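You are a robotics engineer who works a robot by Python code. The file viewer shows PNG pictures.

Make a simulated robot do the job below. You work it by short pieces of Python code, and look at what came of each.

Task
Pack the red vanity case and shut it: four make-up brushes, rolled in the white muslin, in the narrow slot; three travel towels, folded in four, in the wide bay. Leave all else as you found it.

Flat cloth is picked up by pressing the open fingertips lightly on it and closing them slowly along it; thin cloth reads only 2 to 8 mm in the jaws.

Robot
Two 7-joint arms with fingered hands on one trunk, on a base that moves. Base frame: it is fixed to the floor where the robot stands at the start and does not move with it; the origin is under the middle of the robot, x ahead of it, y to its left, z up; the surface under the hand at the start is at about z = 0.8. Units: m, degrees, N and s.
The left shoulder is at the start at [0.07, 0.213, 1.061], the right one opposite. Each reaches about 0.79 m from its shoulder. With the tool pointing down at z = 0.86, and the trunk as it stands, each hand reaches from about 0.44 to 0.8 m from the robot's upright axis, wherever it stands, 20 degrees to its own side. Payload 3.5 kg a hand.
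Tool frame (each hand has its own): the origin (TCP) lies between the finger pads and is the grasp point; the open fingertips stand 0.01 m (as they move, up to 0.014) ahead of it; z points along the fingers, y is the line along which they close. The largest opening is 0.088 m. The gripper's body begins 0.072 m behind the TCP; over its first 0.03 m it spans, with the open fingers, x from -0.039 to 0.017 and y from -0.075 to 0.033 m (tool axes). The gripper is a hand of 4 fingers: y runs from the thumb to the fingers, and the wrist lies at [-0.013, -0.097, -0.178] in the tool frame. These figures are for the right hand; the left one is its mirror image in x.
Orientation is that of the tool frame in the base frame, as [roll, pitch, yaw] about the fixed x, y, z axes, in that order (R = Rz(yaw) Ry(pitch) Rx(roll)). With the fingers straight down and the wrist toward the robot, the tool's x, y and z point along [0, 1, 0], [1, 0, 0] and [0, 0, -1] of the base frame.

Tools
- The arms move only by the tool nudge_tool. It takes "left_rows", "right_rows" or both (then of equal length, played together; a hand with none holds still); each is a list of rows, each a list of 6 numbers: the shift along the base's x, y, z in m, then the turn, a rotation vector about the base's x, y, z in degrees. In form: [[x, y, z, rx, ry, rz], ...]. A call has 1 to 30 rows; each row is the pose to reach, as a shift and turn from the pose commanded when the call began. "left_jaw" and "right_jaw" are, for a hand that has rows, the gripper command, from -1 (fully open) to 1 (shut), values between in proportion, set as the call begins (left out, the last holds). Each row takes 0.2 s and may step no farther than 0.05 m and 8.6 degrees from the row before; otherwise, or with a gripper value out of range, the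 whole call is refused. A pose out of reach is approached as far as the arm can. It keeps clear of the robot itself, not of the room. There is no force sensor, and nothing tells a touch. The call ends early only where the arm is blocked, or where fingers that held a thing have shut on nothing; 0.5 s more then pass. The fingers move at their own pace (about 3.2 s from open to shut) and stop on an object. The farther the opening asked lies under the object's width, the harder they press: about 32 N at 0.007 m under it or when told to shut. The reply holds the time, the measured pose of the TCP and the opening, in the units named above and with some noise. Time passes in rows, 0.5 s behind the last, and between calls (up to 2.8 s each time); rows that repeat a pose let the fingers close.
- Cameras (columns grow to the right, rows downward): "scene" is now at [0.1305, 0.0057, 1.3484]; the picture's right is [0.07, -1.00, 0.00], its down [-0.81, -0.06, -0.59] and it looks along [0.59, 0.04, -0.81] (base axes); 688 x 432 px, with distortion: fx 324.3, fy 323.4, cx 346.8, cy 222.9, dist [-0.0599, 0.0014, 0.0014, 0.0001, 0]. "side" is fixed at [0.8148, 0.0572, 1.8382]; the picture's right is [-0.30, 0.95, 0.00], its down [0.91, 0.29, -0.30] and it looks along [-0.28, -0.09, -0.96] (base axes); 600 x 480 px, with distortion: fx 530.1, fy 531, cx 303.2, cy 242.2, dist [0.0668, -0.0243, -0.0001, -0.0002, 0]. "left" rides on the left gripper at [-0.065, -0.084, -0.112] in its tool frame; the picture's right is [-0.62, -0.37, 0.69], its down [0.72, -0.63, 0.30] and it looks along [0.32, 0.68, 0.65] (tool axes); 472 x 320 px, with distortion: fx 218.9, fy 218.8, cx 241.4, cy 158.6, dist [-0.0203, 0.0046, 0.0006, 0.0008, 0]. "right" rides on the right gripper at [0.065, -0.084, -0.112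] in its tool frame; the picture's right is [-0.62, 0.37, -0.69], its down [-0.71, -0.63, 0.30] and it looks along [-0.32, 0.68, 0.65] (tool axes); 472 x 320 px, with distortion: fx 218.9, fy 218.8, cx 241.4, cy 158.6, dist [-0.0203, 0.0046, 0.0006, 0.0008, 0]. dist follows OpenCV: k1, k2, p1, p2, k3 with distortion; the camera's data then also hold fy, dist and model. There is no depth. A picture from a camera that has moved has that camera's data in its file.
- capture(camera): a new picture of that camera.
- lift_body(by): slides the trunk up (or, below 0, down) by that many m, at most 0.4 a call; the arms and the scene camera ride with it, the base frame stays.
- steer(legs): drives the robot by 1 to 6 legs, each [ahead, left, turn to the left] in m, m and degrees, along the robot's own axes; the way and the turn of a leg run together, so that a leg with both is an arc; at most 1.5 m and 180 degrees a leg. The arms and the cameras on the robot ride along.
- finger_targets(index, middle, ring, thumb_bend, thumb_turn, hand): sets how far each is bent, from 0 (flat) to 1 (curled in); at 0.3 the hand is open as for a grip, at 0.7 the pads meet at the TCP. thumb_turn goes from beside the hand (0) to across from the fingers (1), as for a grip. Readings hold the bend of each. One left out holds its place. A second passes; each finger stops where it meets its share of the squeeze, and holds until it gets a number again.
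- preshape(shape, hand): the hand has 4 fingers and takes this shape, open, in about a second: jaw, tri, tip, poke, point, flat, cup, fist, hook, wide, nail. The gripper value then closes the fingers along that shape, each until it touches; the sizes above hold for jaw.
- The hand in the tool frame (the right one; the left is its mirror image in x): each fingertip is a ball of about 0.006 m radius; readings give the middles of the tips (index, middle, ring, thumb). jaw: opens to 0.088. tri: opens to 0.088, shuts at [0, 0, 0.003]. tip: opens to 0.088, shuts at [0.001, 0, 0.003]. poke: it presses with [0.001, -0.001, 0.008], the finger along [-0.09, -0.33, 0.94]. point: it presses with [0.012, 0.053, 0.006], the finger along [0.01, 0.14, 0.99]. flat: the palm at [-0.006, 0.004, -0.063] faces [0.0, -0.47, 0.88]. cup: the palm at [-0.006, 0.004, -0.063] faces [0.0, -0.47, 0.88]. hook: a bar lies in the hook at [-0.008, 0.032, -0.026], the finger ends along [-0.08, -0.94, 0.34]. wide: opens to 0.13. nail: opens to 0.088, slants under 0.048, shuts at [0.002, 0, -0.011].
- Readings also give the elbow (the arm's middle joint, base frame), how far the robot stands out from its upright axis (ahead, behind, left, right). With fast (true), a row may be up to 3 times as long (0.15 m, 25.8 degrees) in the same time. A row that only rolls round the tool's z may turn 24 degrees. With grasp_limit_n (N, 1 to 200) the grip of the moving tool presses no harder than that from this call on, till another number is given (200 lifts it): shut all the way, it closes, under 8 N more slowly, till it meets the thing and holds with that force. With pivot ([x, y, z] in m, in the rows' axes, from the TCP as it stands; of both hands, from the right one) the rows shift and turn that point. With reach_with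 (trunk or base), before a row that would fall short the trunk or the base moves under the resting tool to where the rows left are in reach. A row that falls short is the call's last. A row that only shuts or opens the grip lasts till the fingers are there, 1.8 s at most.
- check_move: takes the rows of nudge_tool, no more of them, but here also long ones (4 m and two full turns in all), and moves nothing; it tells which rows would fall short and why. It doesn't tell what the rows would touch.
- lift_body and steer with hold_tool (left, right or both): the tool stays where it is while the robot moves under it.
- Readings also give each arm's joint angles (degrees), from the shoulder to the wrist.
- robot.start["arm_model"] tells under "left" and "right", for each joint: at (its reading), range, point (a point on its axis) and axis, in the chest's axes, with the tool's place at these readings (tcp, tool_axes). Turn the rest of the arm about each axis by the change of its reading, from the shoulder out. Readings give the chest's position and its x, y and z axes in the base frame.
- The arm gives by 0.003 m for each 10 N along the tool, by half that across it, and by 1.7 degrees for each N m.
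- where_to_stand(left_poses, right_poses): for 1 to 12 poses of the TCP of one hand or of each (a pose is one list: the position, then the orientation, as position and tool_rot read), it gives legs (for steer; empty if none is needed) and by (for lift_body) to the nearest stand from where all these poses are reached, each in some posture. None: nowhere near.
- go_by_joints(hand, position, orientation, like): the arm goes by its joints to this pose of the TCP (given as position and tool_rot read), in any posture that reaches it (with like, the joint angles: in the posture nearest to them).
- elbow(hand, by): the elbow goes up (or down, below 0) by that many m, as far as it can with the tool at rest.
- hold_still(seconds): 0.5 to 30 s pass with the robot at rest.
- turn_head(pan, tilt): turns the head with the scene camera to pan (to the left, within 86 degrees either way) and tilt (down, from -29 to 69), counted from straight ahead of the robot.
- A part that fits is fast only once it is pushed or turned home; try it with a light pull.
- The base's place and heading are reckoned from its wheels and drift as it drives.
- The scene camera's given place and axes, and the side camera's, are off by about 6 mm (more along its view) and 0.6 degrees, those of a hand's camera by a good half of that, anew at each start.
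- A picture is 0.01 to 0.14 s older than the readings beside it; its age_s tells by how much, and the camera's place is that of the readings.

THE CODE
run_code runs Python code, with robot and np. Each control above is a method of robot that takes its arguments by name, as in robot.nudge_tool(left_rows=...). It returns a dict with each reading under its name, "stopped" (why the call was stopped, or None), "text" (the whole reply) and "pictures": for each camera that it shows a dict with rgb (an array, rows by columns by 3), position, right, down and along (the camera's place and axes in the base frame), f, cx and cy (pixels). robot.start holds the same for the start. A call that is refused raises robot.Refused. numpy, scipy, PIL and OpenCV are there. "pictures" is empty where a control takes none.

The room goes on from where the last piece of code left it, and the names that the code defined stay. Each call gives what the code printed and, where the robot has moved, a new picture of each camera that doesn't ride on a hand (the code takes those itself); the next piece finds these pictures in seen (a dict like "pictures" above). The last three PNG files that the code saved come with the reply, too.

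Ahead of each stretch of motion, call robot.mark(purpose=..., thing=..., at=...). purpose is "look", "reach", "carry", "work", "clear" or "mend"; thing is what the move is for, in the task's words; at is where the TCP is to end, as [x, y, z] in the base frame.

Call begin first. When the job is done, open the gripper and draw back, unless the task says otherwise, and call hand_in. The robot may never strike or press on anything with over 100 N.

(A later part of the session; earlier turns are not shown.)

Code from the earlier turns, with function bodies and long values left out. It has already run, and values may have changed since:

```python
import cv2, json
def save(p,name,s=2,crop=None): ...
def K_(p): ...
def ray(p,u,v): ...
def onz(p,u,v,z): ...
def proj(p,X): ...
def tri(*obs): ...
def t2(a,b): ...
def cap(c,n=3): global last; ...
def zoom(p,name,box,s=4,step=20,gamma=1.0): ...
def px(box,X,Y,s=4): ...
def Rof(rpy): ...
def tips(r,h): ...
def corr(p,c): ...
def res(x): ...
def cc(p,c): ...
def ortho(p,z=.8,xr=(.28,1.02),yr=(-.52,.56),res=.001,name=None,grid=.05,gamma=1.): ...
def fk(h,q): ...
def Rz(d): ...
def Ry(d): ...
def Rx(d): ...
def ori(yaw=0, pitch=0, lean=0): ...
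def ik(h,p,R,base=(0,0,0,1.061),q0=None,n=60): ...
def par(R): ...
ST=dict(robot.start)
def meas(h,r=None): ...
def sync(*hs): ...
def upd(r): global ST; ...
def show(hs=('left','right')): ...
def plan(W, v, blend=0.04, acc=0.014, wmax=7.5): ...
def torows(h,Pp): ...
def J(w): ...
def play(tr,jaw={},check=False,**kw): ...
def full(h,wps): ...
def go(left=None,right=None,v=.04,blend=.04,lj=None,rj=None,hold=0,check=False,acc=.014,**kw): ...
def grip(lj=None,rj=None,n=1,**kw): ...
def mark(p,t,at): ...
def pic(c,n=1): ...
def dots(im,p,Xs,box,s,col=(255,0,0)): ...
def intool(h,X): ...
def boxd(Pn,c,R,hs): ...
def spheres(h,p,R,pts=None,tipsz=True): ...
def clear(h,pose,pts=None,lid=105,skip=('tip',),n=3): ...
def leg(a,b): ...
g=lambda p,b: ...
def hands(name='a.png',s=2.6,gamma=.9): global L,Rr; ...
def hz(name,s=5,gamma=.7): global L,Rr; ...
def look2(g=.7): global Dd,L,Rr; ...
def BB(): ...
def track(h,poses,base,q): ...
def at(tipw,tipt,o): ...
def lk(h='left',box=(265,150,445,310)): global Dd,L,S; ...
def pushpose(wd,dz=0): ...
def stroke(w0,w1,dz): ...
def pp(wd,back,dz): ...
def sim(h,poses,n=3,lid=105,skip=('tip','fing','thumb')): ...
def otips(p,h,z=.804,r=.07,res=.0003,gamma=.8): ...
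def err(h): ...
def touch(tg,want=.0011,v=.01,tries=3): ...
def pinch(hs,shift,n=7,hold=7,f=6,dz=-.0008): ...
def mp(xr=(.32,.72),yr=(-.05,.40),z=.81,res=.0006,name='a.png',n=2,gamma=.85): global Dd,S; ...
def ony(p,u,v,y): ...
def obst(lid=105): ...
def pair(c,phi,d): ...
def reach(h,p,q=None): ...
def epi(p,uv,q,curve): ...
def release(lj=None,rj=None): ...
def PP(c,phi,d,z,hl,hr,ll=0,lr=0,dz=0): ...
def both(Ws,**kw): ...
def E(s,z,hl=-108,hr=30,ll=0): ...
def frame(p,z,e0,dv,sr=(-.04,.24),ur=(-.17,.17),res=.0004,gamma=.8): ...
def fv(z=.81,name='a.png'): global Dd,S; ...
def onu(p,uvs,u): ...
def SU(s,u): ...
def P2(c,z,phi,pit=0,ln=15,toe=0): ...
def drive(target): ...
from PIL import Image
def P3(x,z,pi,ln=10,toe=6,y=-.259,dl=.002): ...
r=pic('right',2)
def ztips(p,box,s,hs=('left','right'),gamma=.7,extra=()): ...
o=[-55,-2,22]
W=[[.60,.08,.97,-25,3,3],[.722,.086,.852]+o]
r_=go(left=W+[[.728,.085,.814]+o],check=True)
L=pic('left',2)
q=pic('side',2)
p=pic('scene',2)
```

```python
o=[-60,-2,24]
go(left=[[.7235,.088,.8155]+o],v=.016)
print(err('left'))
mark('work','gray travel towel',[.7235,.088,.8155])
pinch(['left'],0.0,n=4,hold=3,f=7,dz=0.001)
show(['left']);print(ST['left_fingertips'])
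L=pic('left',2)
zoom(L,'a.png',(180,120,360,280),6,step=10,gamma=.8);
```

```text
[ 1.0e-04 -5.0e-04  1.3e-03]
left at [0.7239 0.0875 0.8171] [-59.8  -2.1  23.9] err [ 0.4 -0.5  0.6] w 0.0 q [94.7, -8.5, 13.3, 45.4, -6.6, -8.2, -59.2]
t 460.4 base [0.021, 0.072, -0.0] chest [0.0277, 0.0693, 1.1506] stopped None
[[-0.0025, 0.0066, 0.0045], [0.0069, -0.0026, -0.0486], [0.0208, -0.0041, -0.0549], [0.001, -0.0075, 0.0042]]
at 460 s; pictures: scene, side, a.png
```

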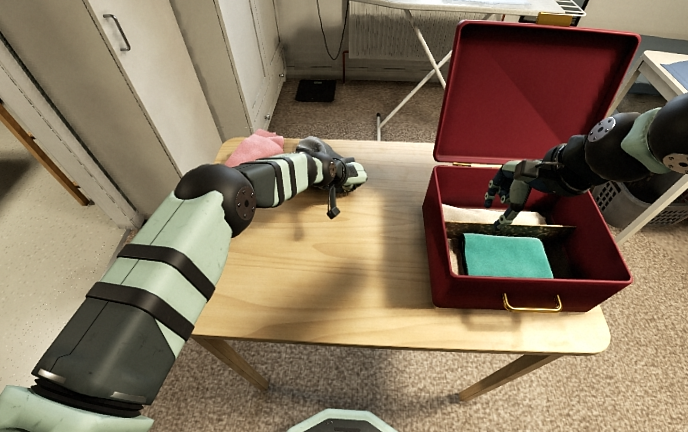

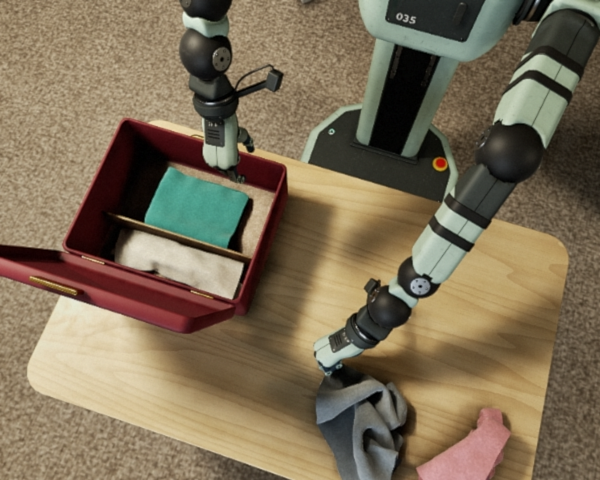

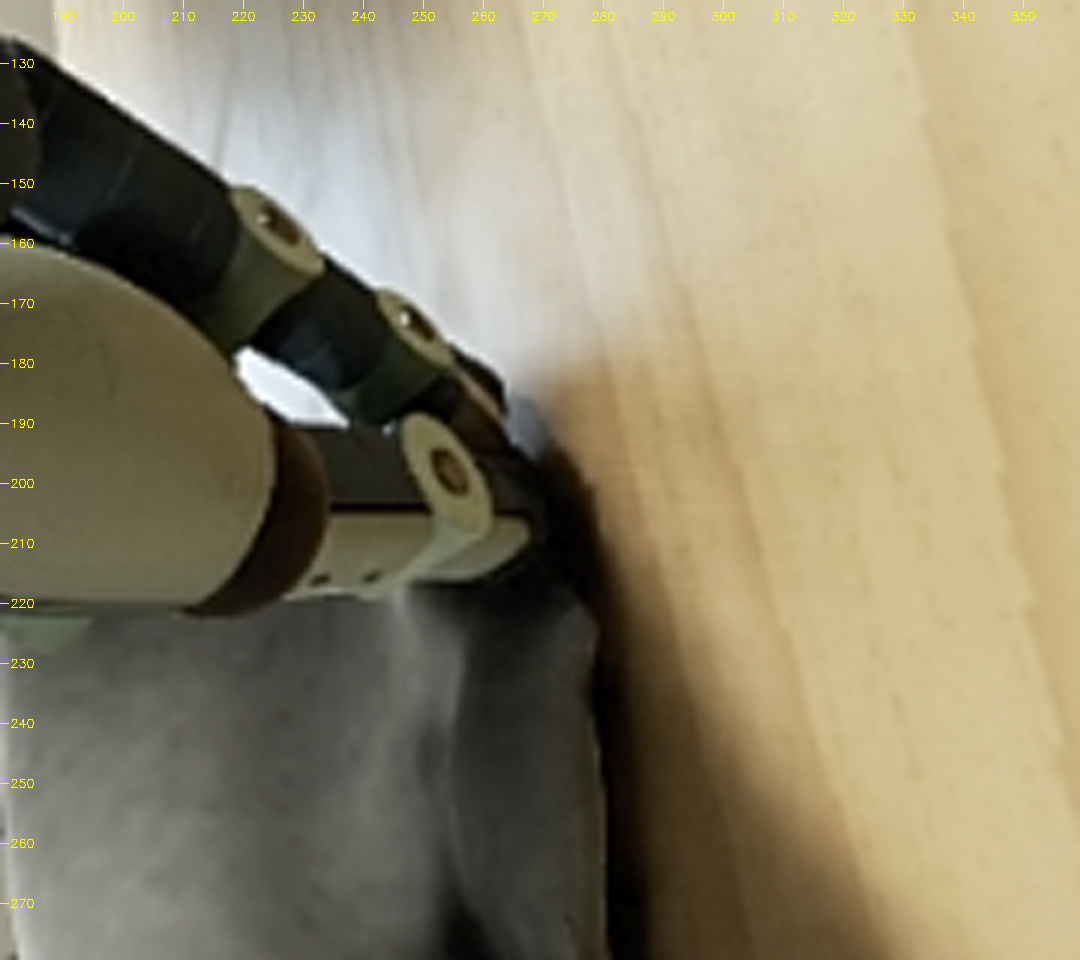

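```python
mark('work','gray travel towel',[.575,.24,1.19])
go(left=[[.715,.095,.89,-58,-2,20]],v=.03)
show(['left']);print(ST['left_fingertips'])
L=pic('left',2);p=pic('scene',2)
Image.fromarray(np.concatenate([zoom(L,None,(180,120,360,280),5,step=10,gamma=.7),zoom(p,None,(290,130,390,230),8,step=10,gamma=.7)],1)).save('a.png')
```

```text
left at [0.7154 0.0946 0.8898] [-57.9  -2.1  20.2] err [ 0.4 -0.4 -0.2] w 0.0 q [108.3, -5.9, 15.3, 57.7, -6.4, -11.5, -54.8]
t 461.6 base [0.021, 0.072, -0.0] chest [0.028, 0.0694, 1.1506] stopped None
[[-0.0025, 0.0066, 0.0045], [0.0069, -0.0026, -0.0486], [0.021, -0.0035, -0.055], [0.001, -0.0075, 0.0042]]
at 462 s; pictures: scene, side, a.png
```

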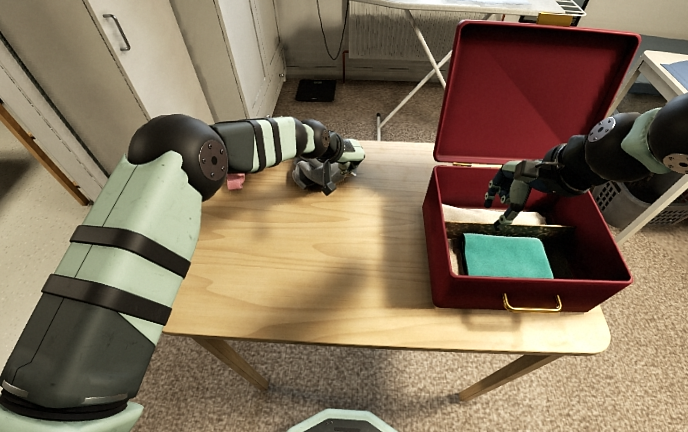

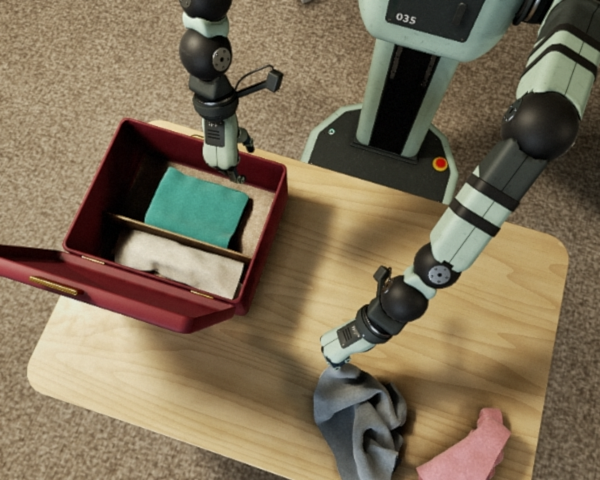

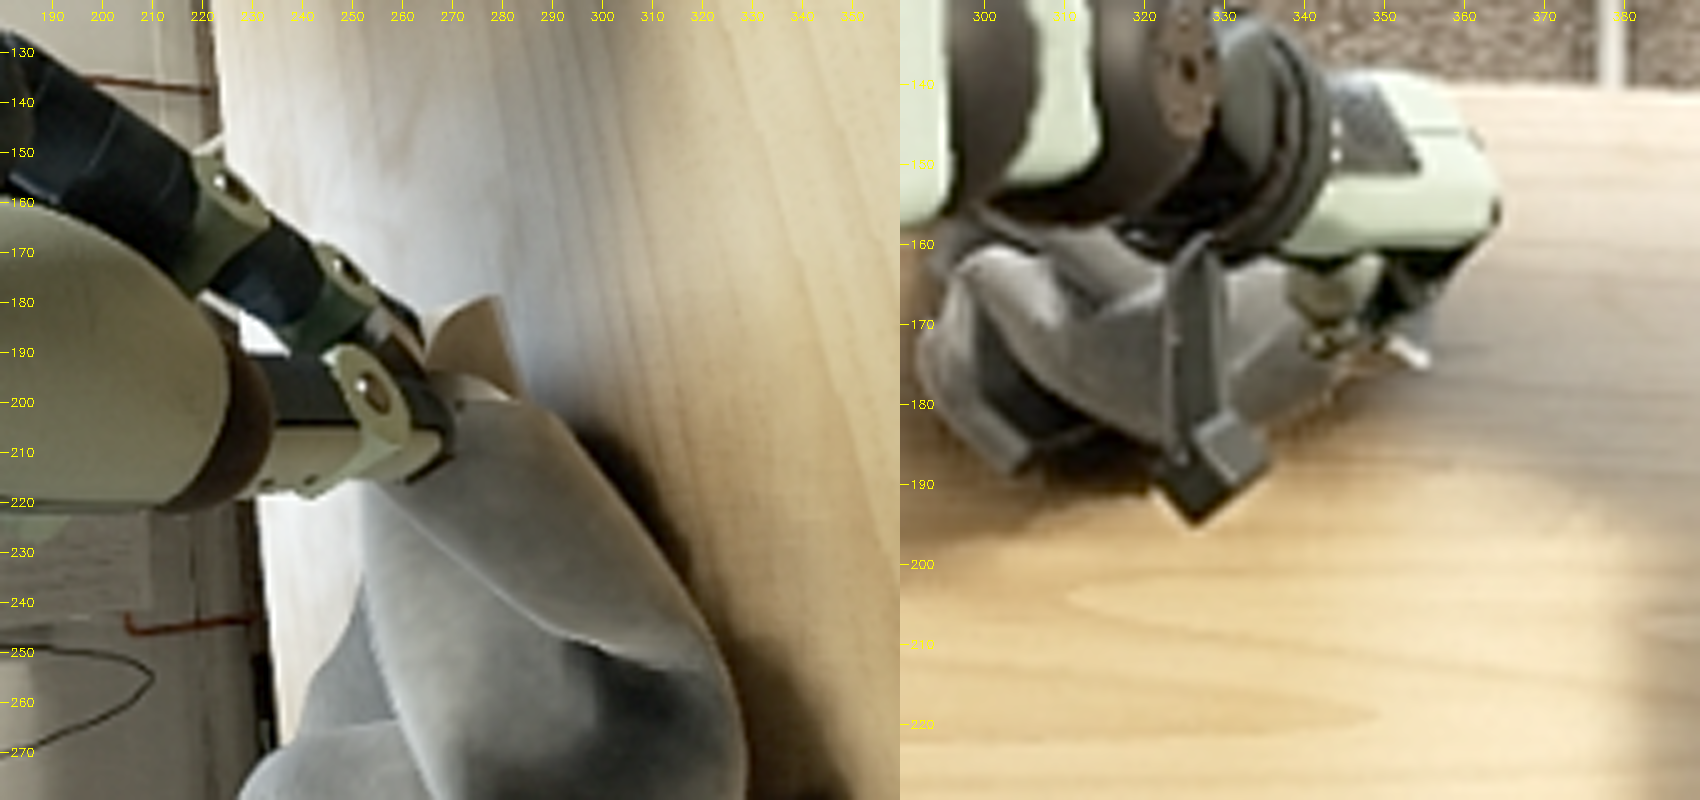

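```python
WL=[[.68,.13,1.04,-55,-2,12],[.60,.20,1.17,-50,0,0],[.565,.235,1.195,-45,0,-5]]
WR=[[.465,-.10,1.05,0,8,22],[.45,-.03,1.04,-10,2,38],[.44,.01,1.02,-20,0,48]]
sim('left',WL);sim('right',WR)
r_=go(left=WL,right=WR,check=True)
if 'every row' in r_['text']: go(left=WL,right=WR,v=[.04,.04,.025],blend=.06,acc=.008,rj=J(.024))
show()
S=pic('scene',2);Dd=pic('side',2);Rr=pic('right',2);L=pic('left',1)
Image.fromarray(np.concatenate([zoom(S,None,(180,0,400,260),3.6,gamma=.6)[:930],zoom(Dd,None,(340,200,540,400),4.65,gamma=.7)[:930]],1)).save('a.png')
Image.fromarray(np.concatenate([L['rgb'],Rr['rgb']],1)).resize((1888,640)).save('b.png')
```

```text
left [0.68, 0.13, 1.04, -55.0, -2.0, 12.0] e 0.0 [129, 2, 19, 68, -7, -28, -48] elb [0.34 0.29 1.32] (0.154, 'table', 'thumb2')
left [0.6, 0.2, 1.17, -50.0, 0.0, 0.0] e 0.0 [149, 15, 19, 77, -5, -49, -41] elb [0.26 0.35 1.38] (0.215, 'lid', 'palm')
left [0.565, 0.235, 1.195, -45.0, 0.0, -5.0] e 0.0 [156, 21, 17, 83, -3, -53, -38] elb [0.23 0.38 1.4 ] (0.312, 'lid', 'palm')
right [0.465, -0.1, 1.05, 0.0, 8.0, 22.0] e 0.0001 [147, 55, 49, 127, 50, -7, -9] elb [ 0.21 -0.37  1.3 ] (0.144, 'lwall', 'palm')
right [0.45, -0.03, 1.04, -10.0, 2.0, 38.0] e 0.0 [140, 53, 52, 141, 41, 18, 16] elb [ 0.23 -0.36  1.29] (0.119, 'lwall', 'palm')
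right [0.44, 0.01, 1.02, -20.0, 0.0, 48.0] e 0.0233 [83, 45, 114, 142, 82, 38, 33] elb [ 0.32 -0.33  1.14] (0.097, 'lwall', 'palm')
13 rows; right hand would fall short: row 11, 12, 13 (row 11: joint 4 at its end (1 is at the shoulder); short by 0.018 m and 6.0 degrees; the last pose is in reach with the trunk moved by 0.1 m; with reach_with the robot looks for a place from which the rows are in reach)
left fingertips at the last pose, as now bent (base frame): [[0.567, 0.227, 1.191], [0.571, 0.244, 1.244], [0.581, 0.255, 1.248], [0.56, 0.24, 1.191]]
right fingertips at the last pose, as now bent (base frame): [[0.463, 0.004, 1.018], [0.425, -0.022, 1.042], [0.418, -0.033, 1.035], [0.417, 0.02, 1.019]]
left at [0.7154 0.0946 0.8898] [-57.9  -2.1  20.2] err [ 0.4 -0.4 -0.2] w 0.0 q [108.3, -5.9, 15.3, 57.7, -6.4, -11.5, -54.8]
right at [ 0.4784 -0.1422  1.0399] [ 3.6 11.9 14.1] err [ 0.2 -0.5 -0.1] w 0.0372 q [147.3, 52.6, 46.1, 119.4, 54.2, -14.0, -21.5]
t 461.6 base [0.021, 0.072, -0.0] chest [0.028, 0.0694, 1.1506] stopped None
at 462 s; pictures: scene, side, a.png, b.png
```

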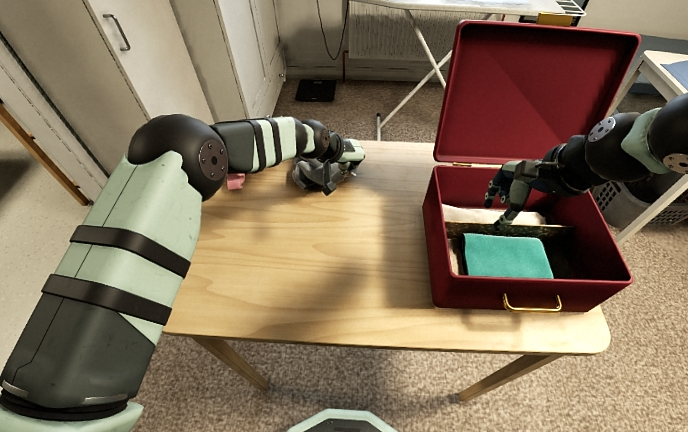

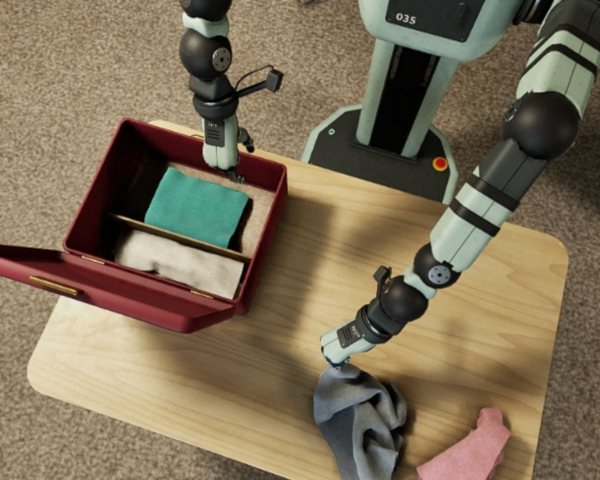

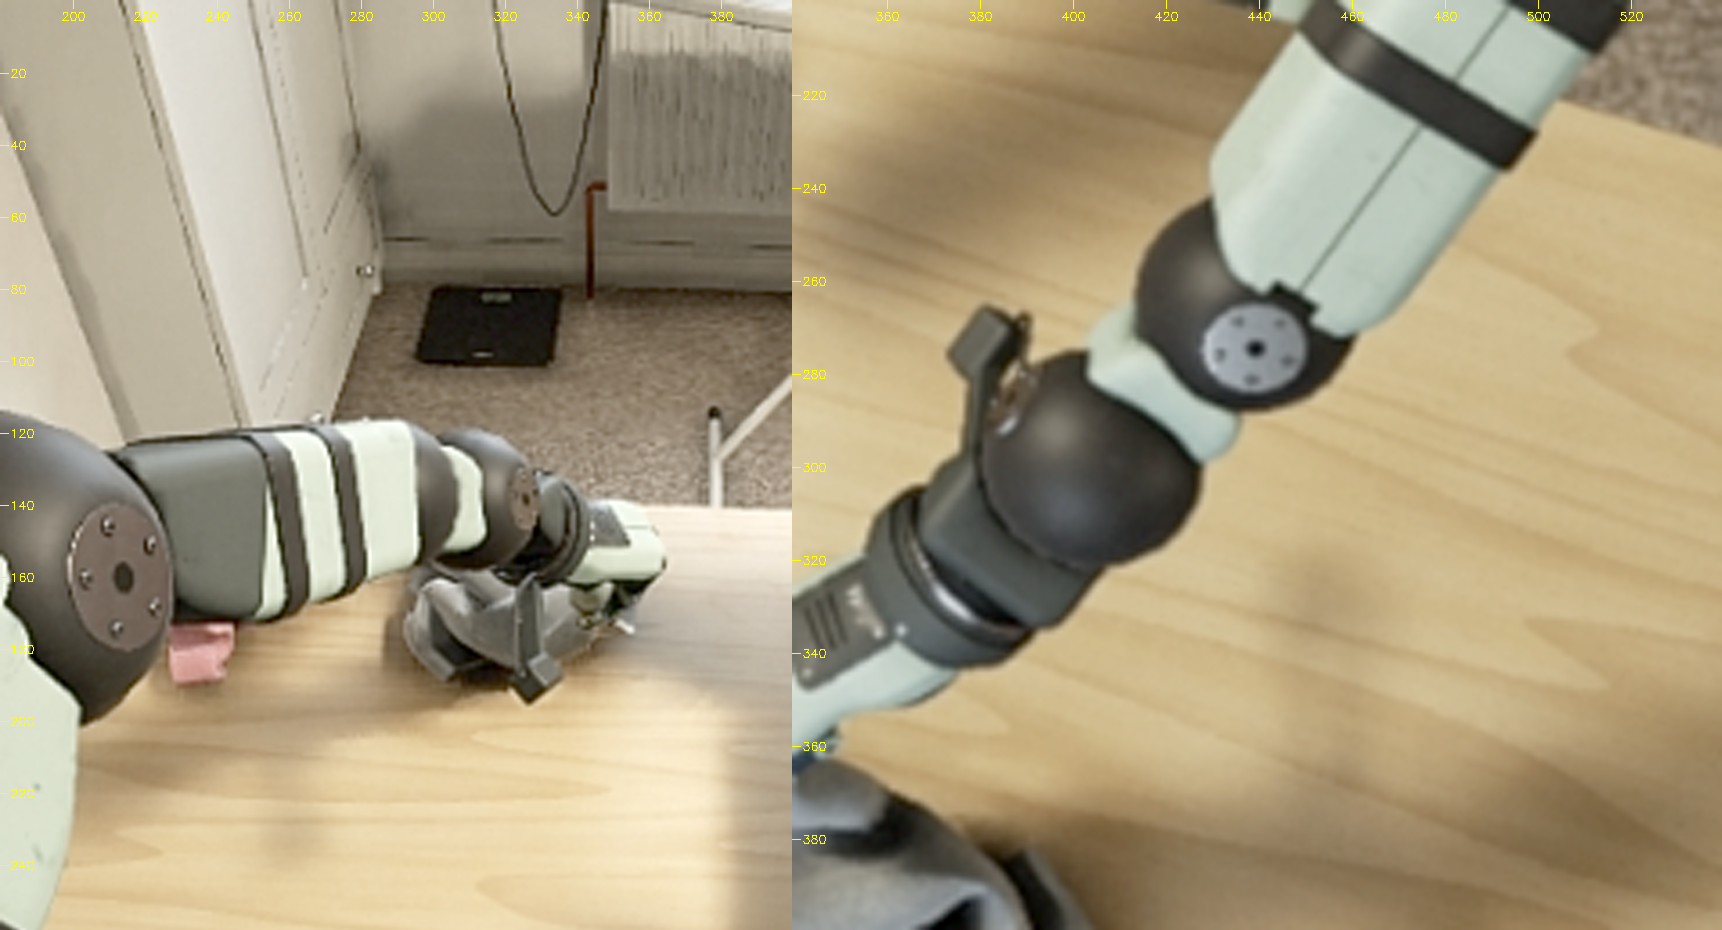

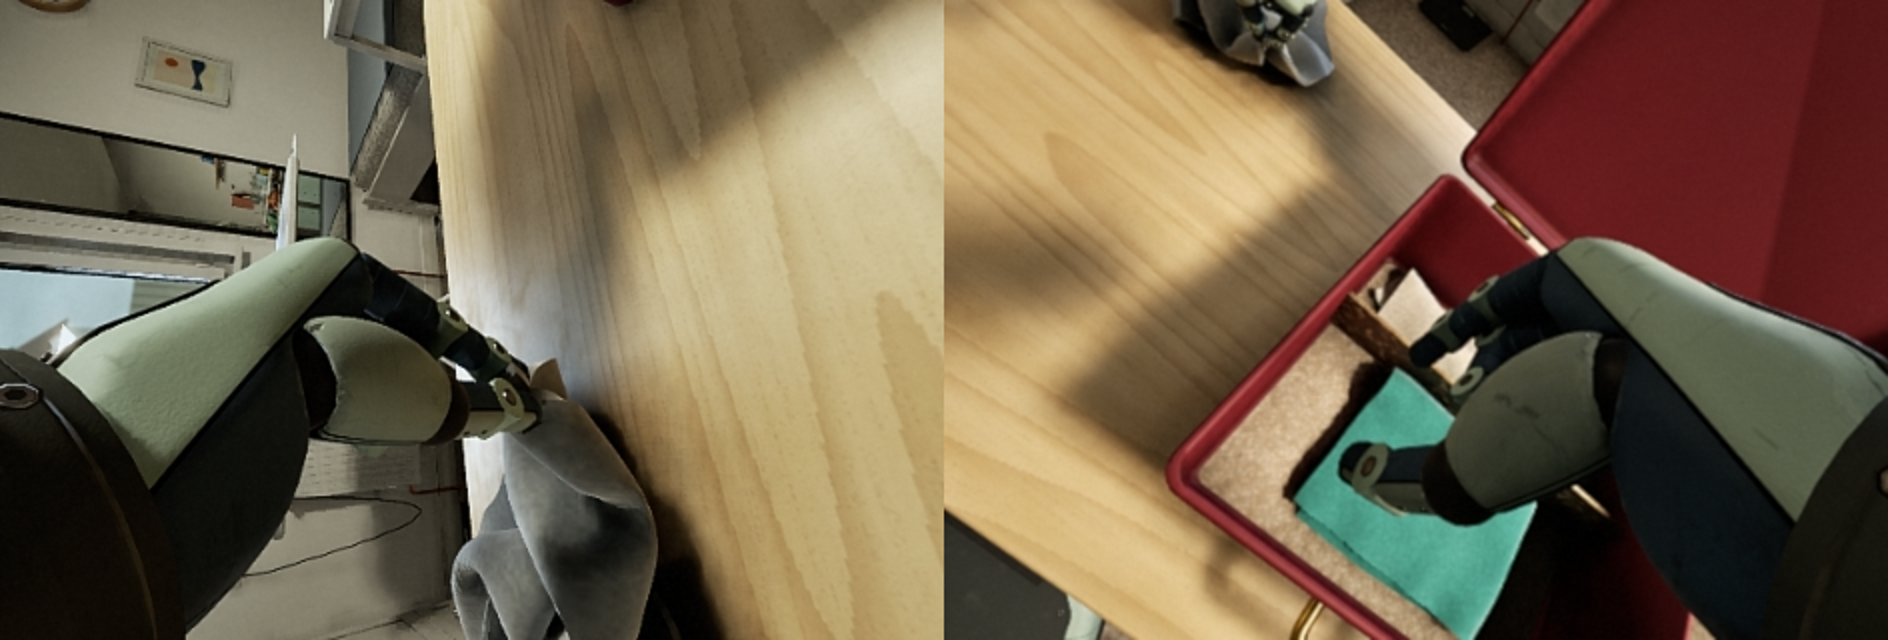

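```python
WR=[[.48,-.11,1.045,0,8,20],[.49,-.04,1.04,-10,2,34],[.50,.01,1.03,-20,0,42]]
sim('right',WR)
r_=go(left=WL,right=WR,check=True)
def look3():
    global S,Dd,Rr,L
    S=pic('scene',2);Dd=pic('side',2);Rr=pic('right',2);L=pic('left',1)
    Image.fromarray(np.concatenate([zoom(S,None,(180,0,400,260),3.6,gamma=.6)[:930],zoom(Dd,None,(340,200,540,400),4.65,gamma=.7)[:930]],1)).save('a.png')
    Image.fromarray(np.concatenate([L['rgb'],Rr['rgb']],1)).resize((1888,640)).save('b.png')
if 'every row' in r_['text']:
    go(left=WL,right=WR,v=[.04,.04,.025],blend=.06,acc=.008,rj=J(.024))
    show();look3()
```

```text
right [0.48, -0.11, 1.045, 0.0, 8.0, 20.0] e 0.0002 [145, 53, 48, 123, 50, -8, -12] elb [ 0.22 -0.37  1.3 ] (0.142, 'lwall', 'palm')
right [0.49, -0.04, 1.04, -10.0, 2.0, 34.0] e 0.0 [138, 50, 52, 132, 41, 14, 10] elb [ 0.24 -0.35  1.29] (0.122, 'lwall', 'palm')
right [0.5, 0.01, 1.03, -20.0, 0.0, 42.0] e 0.0 [133, 36, 54, 134, 42, 32, 34] elb [ 0.29 -0.3   1.31] (0.114, 'lwall', 'palm')
13 rows; every row is in reach
left fingertips at the last pose, as now bent (base frame): [[0.567, 0.227, 1.191], [0.571, 0.244, 1.244], [0.581, 0.255, 1.248], [0.56, 0.24, 1.191]]
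right fingertips at the last pose, as now bent (base frame): [[0.523, 0.003, 1.028], [0.486, -0.019, 1.055], [0.478, -0.032, 1.05], [0.477, 0.02, 1.029]]
left at [0.565 0.235 1.196] [-44.9  -0.1  -4.9] err [0. 0. 1.] w 0.0 q [158.0, 21.7, 17.1, 84.6, -1.8, -52.0, -38.9]
right at [0.4992 0.0096 1.0304] [-20.   -0.1  42. ] err [-0.8 -0.4  0.4] w 0.0226 q [133.6, 36.1, 54.5, 135.3, 43.4, 32.0, 35.5]
t 465.9 base [0.021, 0.072, -0.0] chest [0.0272, 0.0707, 1.1509] stopped None
at 468 s; pictures: scene, side, a.png, b.png
```

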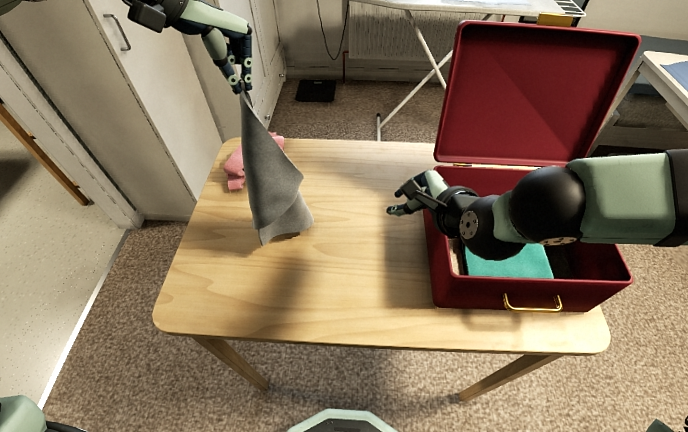

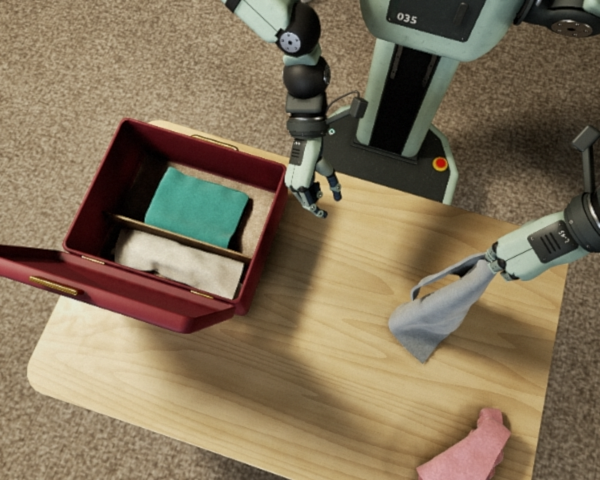

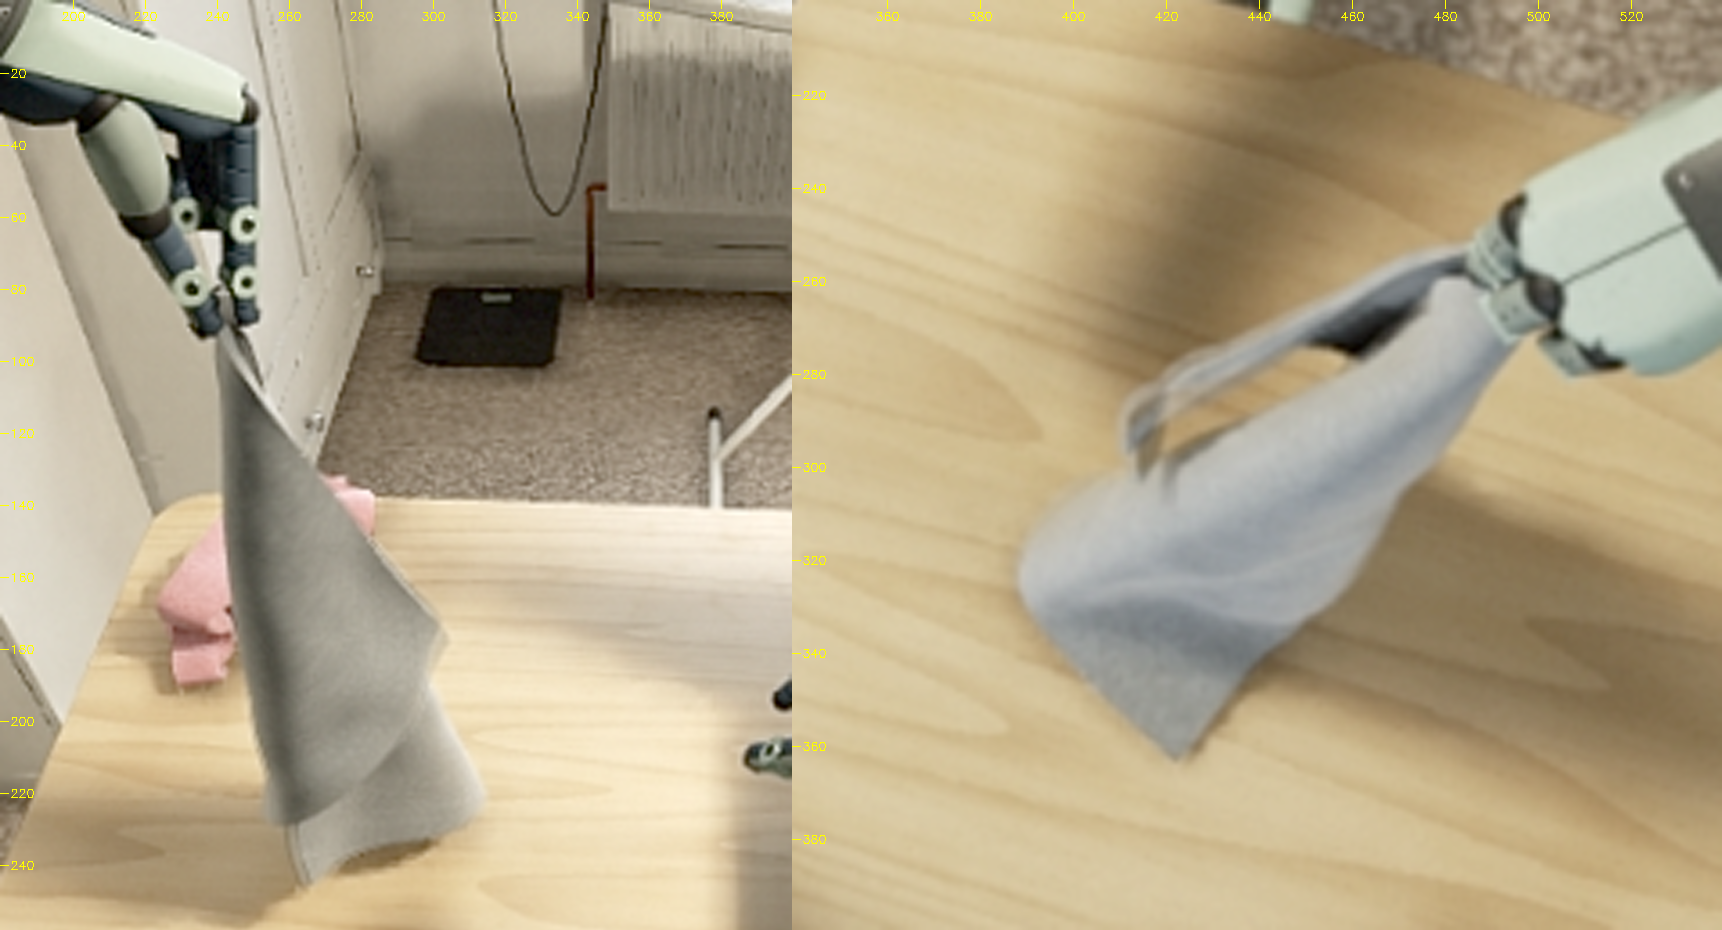

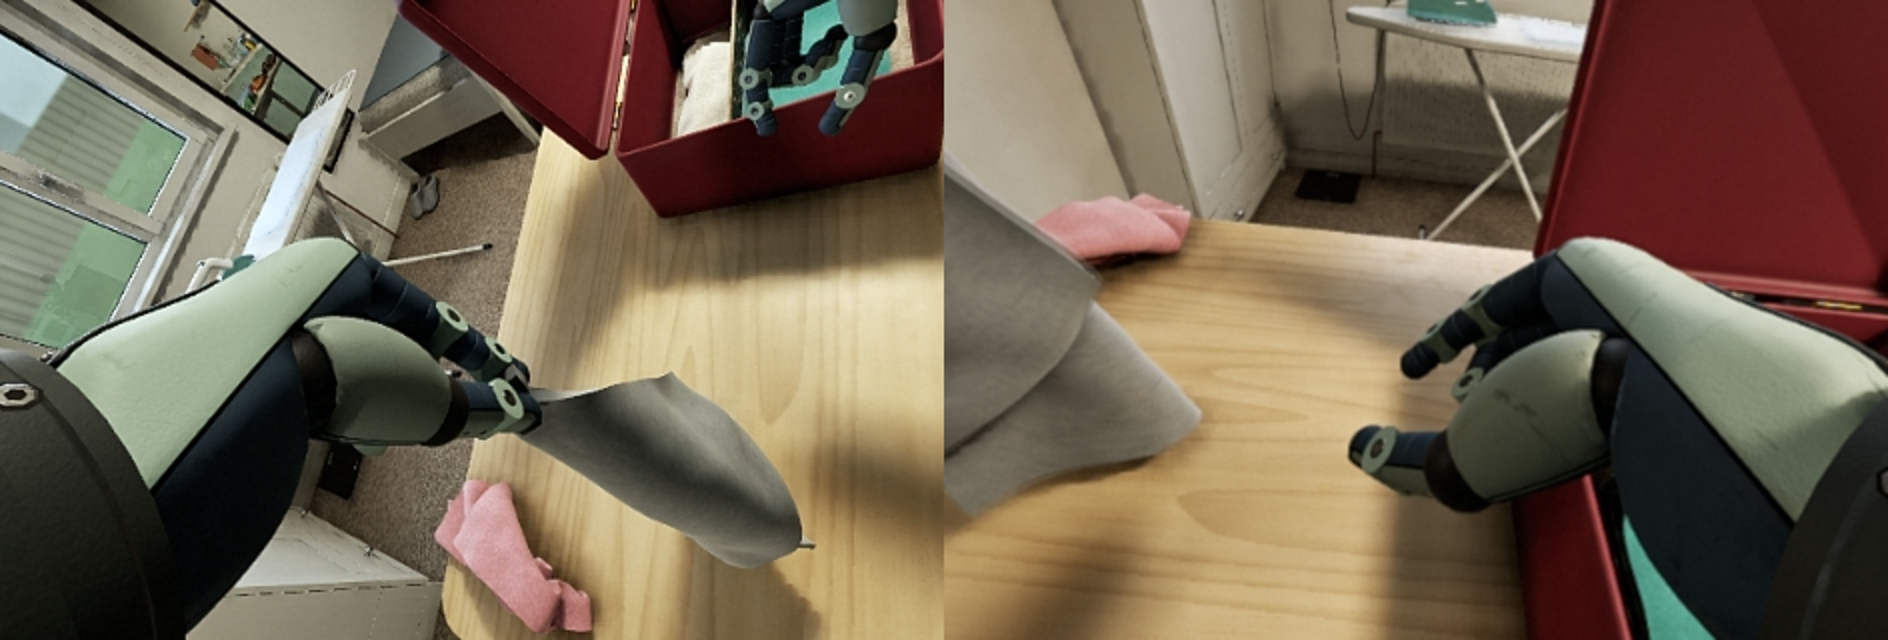

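```python
S=pic('scene',1);Dd=pic('side',1);Rr=pic('right',1);L=pic('left',1)
Image.fromarray(np.concatenate([zoom(S,None,(230,130,330,250),7.5,step=10,gamma=.7),zoom(Dd,None,(380,240,500,360),7.5,step=10,gamma=.7)],1)).save('a.png')
Image.fromarray(np.concatenate([zoom(L,None,(260,150,420,300),5.4,step=10,gamma=.7)[:800],zoom(Rr,None,(0,70,160,260),4.3,step=10,gamma=.7)[:800]],1)).save('b.png')
```

```text
at 469 s; pictures: a.png, b.png
```

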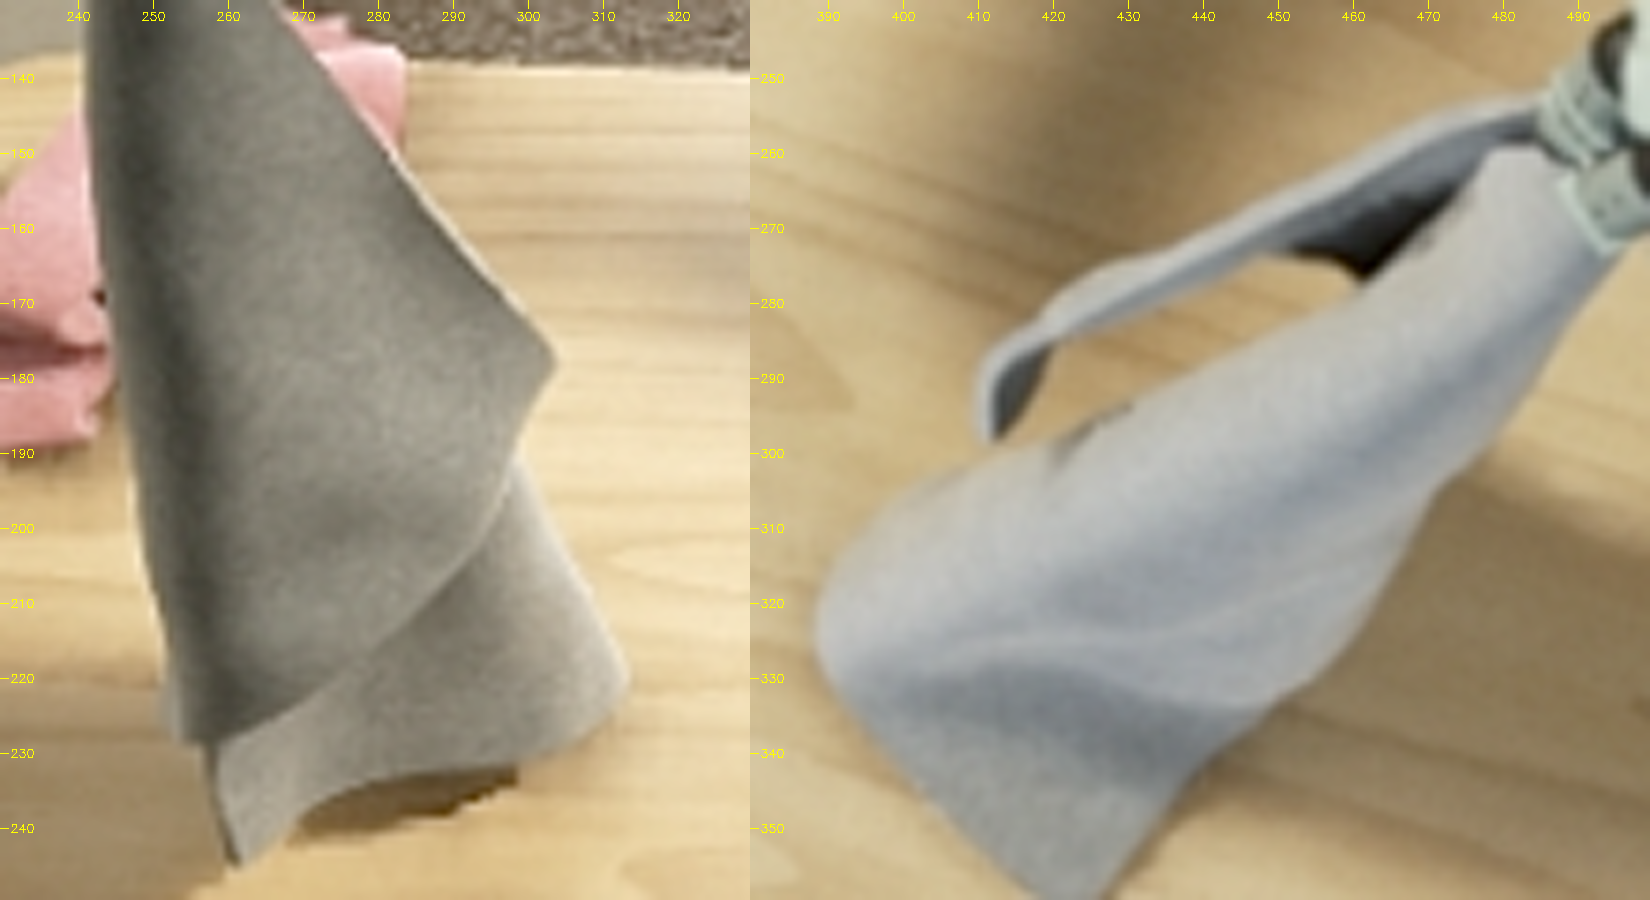

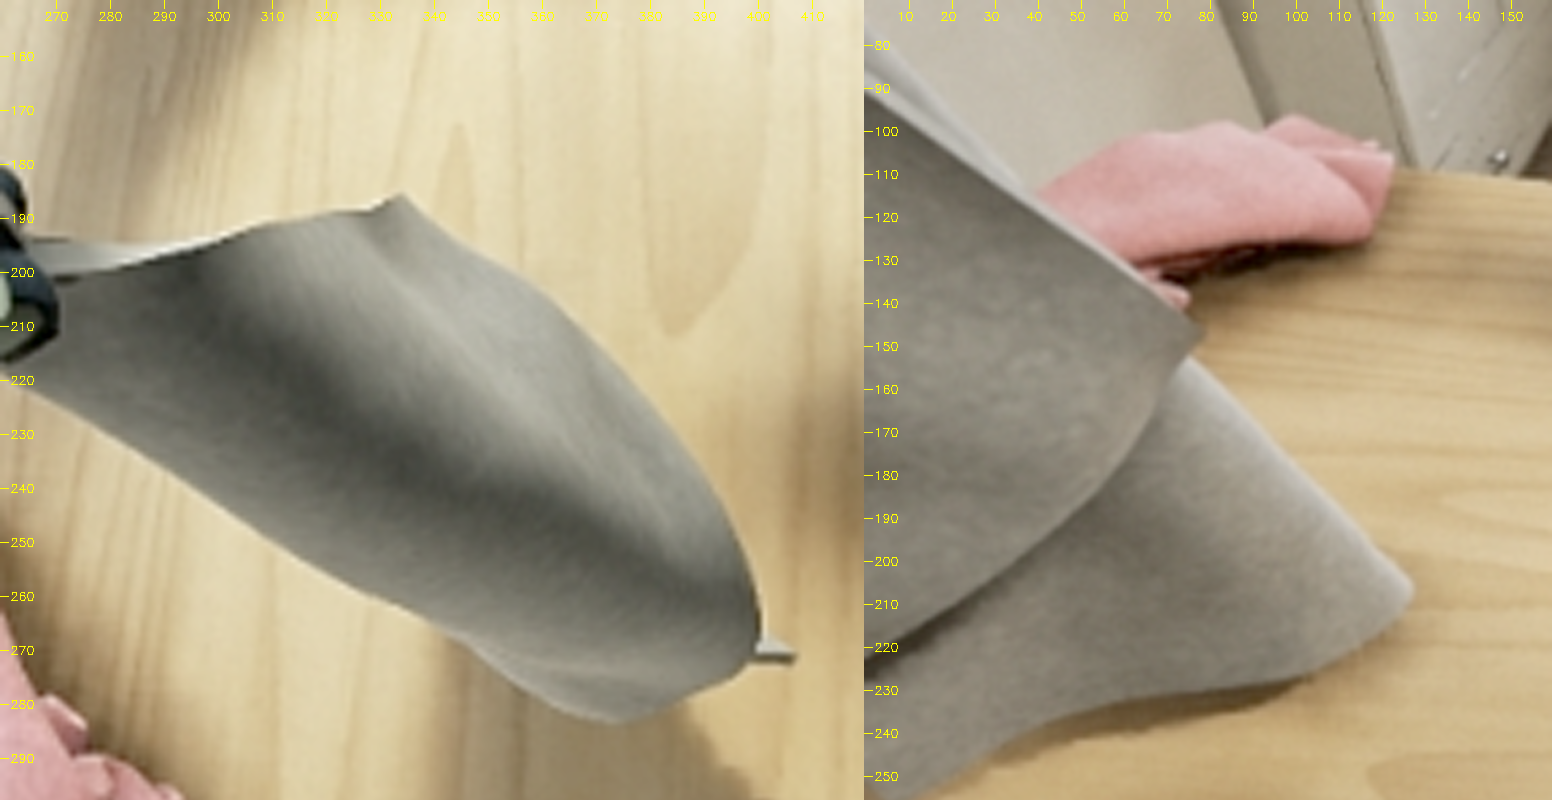

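```python
K=tri((S,304,177.5),(Dd,411,298),(Rr,79,146.5),(L,334,185.5));print(K, np.linalg.norm(K[0]-meas('left')[:3]))
print(tri((S,304,177.5),(Rr,79,146.5),(L,334,185.5)), tri((Dd,411,298),(Rr,79,146.5)))
upS=[(304,177.5),(295,167),(281,149),(266,131),(250,105)]
loS=[(304,177.5),(299,187),(296.5,196),(290,206),(280,216),(270,224),(258,229)]
print('up',[epi(Dd,uv,S,upS) for uv in [(410,291),(413,286),(421,279),(440,271),(460,261)]])
print('lo',[epi(L,uv,S,loS) for uv in [(340,194),(349,199),(360,205),(375,220),(390,241)]])
print('other',tri((S,261,245),(L,407,271)), epi(Dd,(423,362),Rr,[(0,100),(127,205)]), tri((S,313.5,220),(Rr,127,206),(Dd,388.5,324)))
```

```text
(array([0.5916, 0.1749, 0.9799]), [0.0028, 0.005, 0.0035, 0.0055]) 0.22587337160453416
(array([0.5878, 0.1725, 0.9838]), [0.0036, 0.0036, 0.0018]) (array([0.593 , 0.1795, 0.9733]), [0.0005, 0.0005])
up [(array([0.5861, 0.1737, 0.9894]), 0.0003, array([304. , 177.5])), (array([0.5797, 0.1746, 1.0003]), 0.0001, array([302.6, 175.9])), (array([0.5715, 0.1803, 1.0235]), 0.0001, array([297.5, 170. ])), (array([0.5649, 0.1971, 1.0704]), 0.0, array([283.5, 152.2])), (array([0.5566, 0.2124, 1.1148]), 0.0001, array([268.3, 133.8]))]
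lo [(array([0.5812, 0.1813, 0.9766]), 0.0001, array([300.7, 183.8])), (array([0.5705, 0.1861, 0.9679]), 0.0, array([297.9, 190.9])), (array([0.5574, 0.1919, 0.9587]), 0.0001, array([294.5, 199.1])), (array([0.5403, 0.2086, 0.944 ]), 0.0001, array([285.6, 210.4])), (array([0.5237, 0.233 , 0.9282]), 0.0, array([273.1, 221.5]))]
other (array([0.5105, 0.2687, 0.8606]), [0.0001, 0.0001]) (array([0.6647, 0.2516, 0.8215]), 0.0001, array([ 94.4, 178.1])) (array([0.6149, 0.1738, 0.8162]), [0.0007, 0.0008, 0.0004])
at 469 s; pictures: none, as the robot has not moved
```

```python
for hd,pi,ln in [(65,0,60),(55,0,60),(45,0,60),(55,0,45),(65,0,40),(65,0,25),(55,0,30)]:
    reach('right',[.577,.181,.985,hd,pi,ln])
    Z=ori(hd,pi,ln)[:,2];reach('right',list(np.array([.577,.181,.985])-.05*Z)+[hd,pi,ln])
```

```text
right [0.577, 0.181, 0.985, 65.0, 0.0, 60.0] e 0.0237 [87, -5, 65, 24, 0, -80, -30] [(0.078, 'lid', 'wrist'), (0.113, 'lwall', 'fore')]
right [0.616, 0.163, 1.01, 65.0, 0.0, 60.0] e 0.048 [90, -2, 66, 24, 0, -81, -29] [(0.055, 'lid', 'wrist'), (0.127, 'lwall', 'fore')]
right [0.577, 0.181, 0.985, 55.0, 0.0, 60.0] e 0.0001 [86, -4, 64, 24, -4, -74, -23] [(0.074, 'lid', 'wrist'), (0.1, 'lwall', 'fore')]
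right [0.612, 0.156, 1.01, 55.0, 0.0, 60.0] e 0.0201 [85, -10, 66, 4, 0, -86, -25] [(0.04, 'lid', 'wrist'), (0.117, 'lwall', 'fore')]
right [0.577, 0.181, 0.985, 45.0, 0.0, 60.0] e 0.0 [92, 8, 63, 51, -5, -51, -19] [(0.084, 'lid', 'wrist'), (0.096, 'lwall', 'fore')]
right [0.608, 0.15, 1.01, 45.0, 0.0, 60.0] e 0.0 [91, 6, 64, 38, -4, -62, -19] [(0.046, 'lid', 'wrist'), (0.111, 'lwall', 'fore')]
right [0.577, 0.181, 0.985, 55.0, 0.0, 45.0] e 0.0001 [97, 1, 57, 44, 3, -58, -32] [(0.103, 'lid', 'wrist'), (0.148, 'lwall', 'fore')]
right [0.606, 0.161, 1.02, 55.0, 0.0, 45.0] e 0.0002 [95, -4, 57, 24, 3, -72, -31] [(0.076, 'lid', 'wrist'), (0.166, 'front', 'upper')]
right [0.577, 0.181, 0.985, 65.0, 0.0, 40.0] e 0.0002 [94, -8, 54, 25, 3, -73, -39] [(0.11, 'lid', 'wrist'), (0.158, 'front', 'upper')]
right [0.606, 0.167, 1.023, 65.0, 0.0, 40.0] e 0.0177 [92, -14, 53, 5, 0, -86, -35] [(0.089, 'lid', 'wrist'), (0.152, 'lwall', 'upper')]
right [0.577, 0.181, 0.985, 65.0, 0.0, 25.0] e 0.0001 [106, -3, 52, 49, 10, -53, -49] [(0.145, 'lid', 'wrist'), (0.185, 'table', 'fing')]
right [0.596, 0.172, 1.03, 65.0, 0.0, 25.0] e 0.0001 [107, -6, 51, 37, 10, -63, -47] [(0.134, 'lid', 'wrist'), (0.222, 'front', 'upper')]
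right [0.577, 0.181, 0.985, 55.0, 0.0, 30.0] e 0.0002 [106, 2, 54, 57, 10, -44, -40] [(0.142, 'lid', 'wrist'), (0.183, 'table', 'fing')]
right [0.597, 0.167, 1.028, 55.0, 0.0, 30.0] e 0.0 [108, 1, 54, 48, 11, -53, -40] [(0.125, 'lid', 'wrist'), (0.212, 'lwall', 'flange')]
at 469 s; pictures: none, as the robot has not moved
```

```python
o=[38,0,52];Z=ori(*o)[:,2];Y=ori(*o)[:,1]
G=np.array([.553,.181,.984])
WR=[[.545,.07,1.035,10,0,47],list(G-.058*Z)+o]
WL=[[.565,.235,1.195,-62,0,-3],[.565,.235,1.195,-70,0,-2]]
sim('right',WR+[list(G)+o]);r_=go(left=WL+[WL[-1]],right=WR+[list(G)+o],check=True)
mark('reach','gray travel towel',list(G))
if 'every row' in r_['text']: go(left=WL,right=WR,v=.03,blend=.04,acc=.008)
show()
```

```text
right [0.545, 0.07, 1.035, 10.0, 0.0, 47.0] e 0.0001 [118, 38, 57, 109, 15, 2, -9] elb [ 0.31 -0.31  1.25] (0.118, 'lwall', 'palm')
right [0.581, 0.145, 1.02, 38.0, 0.0, 52.0] e 0.0001 [103, 18, 60, 69, 2, -38, -21] elb [ 0.37 -0.21  1.2 ] (0.099, 'lid', 'wrist')
right [0.553, 0.181, 0.984, 38.0, 0.0, 52.0] e 0.0002 [100, 16, 60, 75, 1, -29, -22] elb [ 0.38 -0.2   1.19] (0.105, 'lid', 'wrist')
13 rows; every row is in reach
left fingertips at the last pose, as now bent (base frame): [[0.563, 0.228, 1.192], [0.572, 0.24, 1.244], [0.585, 0.245, 1.25], [0.563, 0.241, 1.191]]
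right fingertips at the last pose, as now bent (base frame): [[0.565, 0.194, 0.982], [0.572, 0.151, 1.003], [0.578, 0.138, 0.996], [0.536, 0.171, 0.982]]
left at [0.5645 0.2349 1.1958] [-69.7  -0.2  -2.1] err [-0.5 -0.1  0.8] w 0.0 q [150.1, 23.0, 19.7, 73.9, -13.3, -66.7, -52.7]
right at [0.5808 0.1452 1.0198] [37.9 -0.1 52. ] err [-0.3  0.2  0.1] w 0.0226 q [104.7, 18.4, 59.0, 71.9, 0.5, -36.3, -19.7]
t 472.7 base [0.021, 0.072, -0.0] chest [0.0279, 0.0709, 1.1509] stopped None
at 473 s; pictures: scene, side
```

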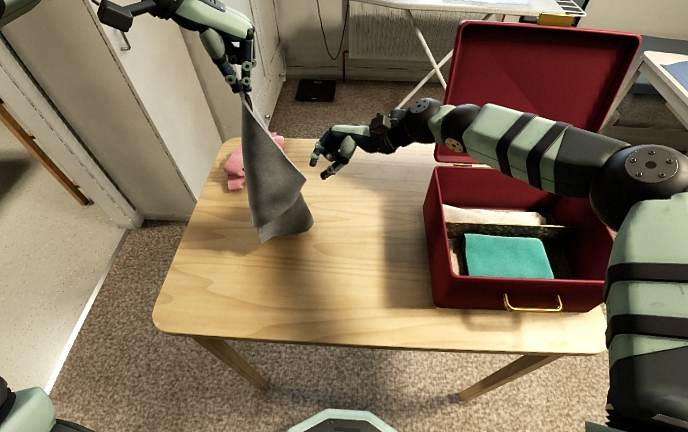

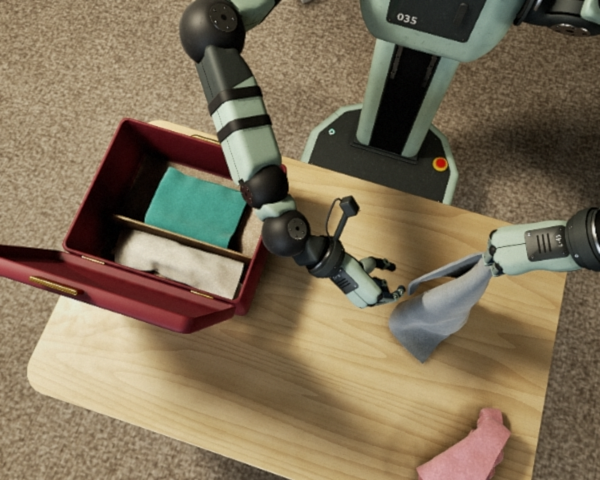

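```python
S=pic('scene',1);Dd=pic('side',1);Rr=pic('right',1);L=pic('left',1)
Image.fromarray(np.concatenate([ztips(S,(260,120,360,220),8,('right',)),ztips(Dd,(370,230,470,330),8,('right',))],1)).save('a.png')
Image.fromarray(np.concatenate([zoom(L,None,(260,110,420,270),5,step=10,gamma=.7),ztips(Rr,(110,110,270,270),5,('right',))],1)).save('b.png')
```

```text
at 473 s; pictures: a.png, b.png
```

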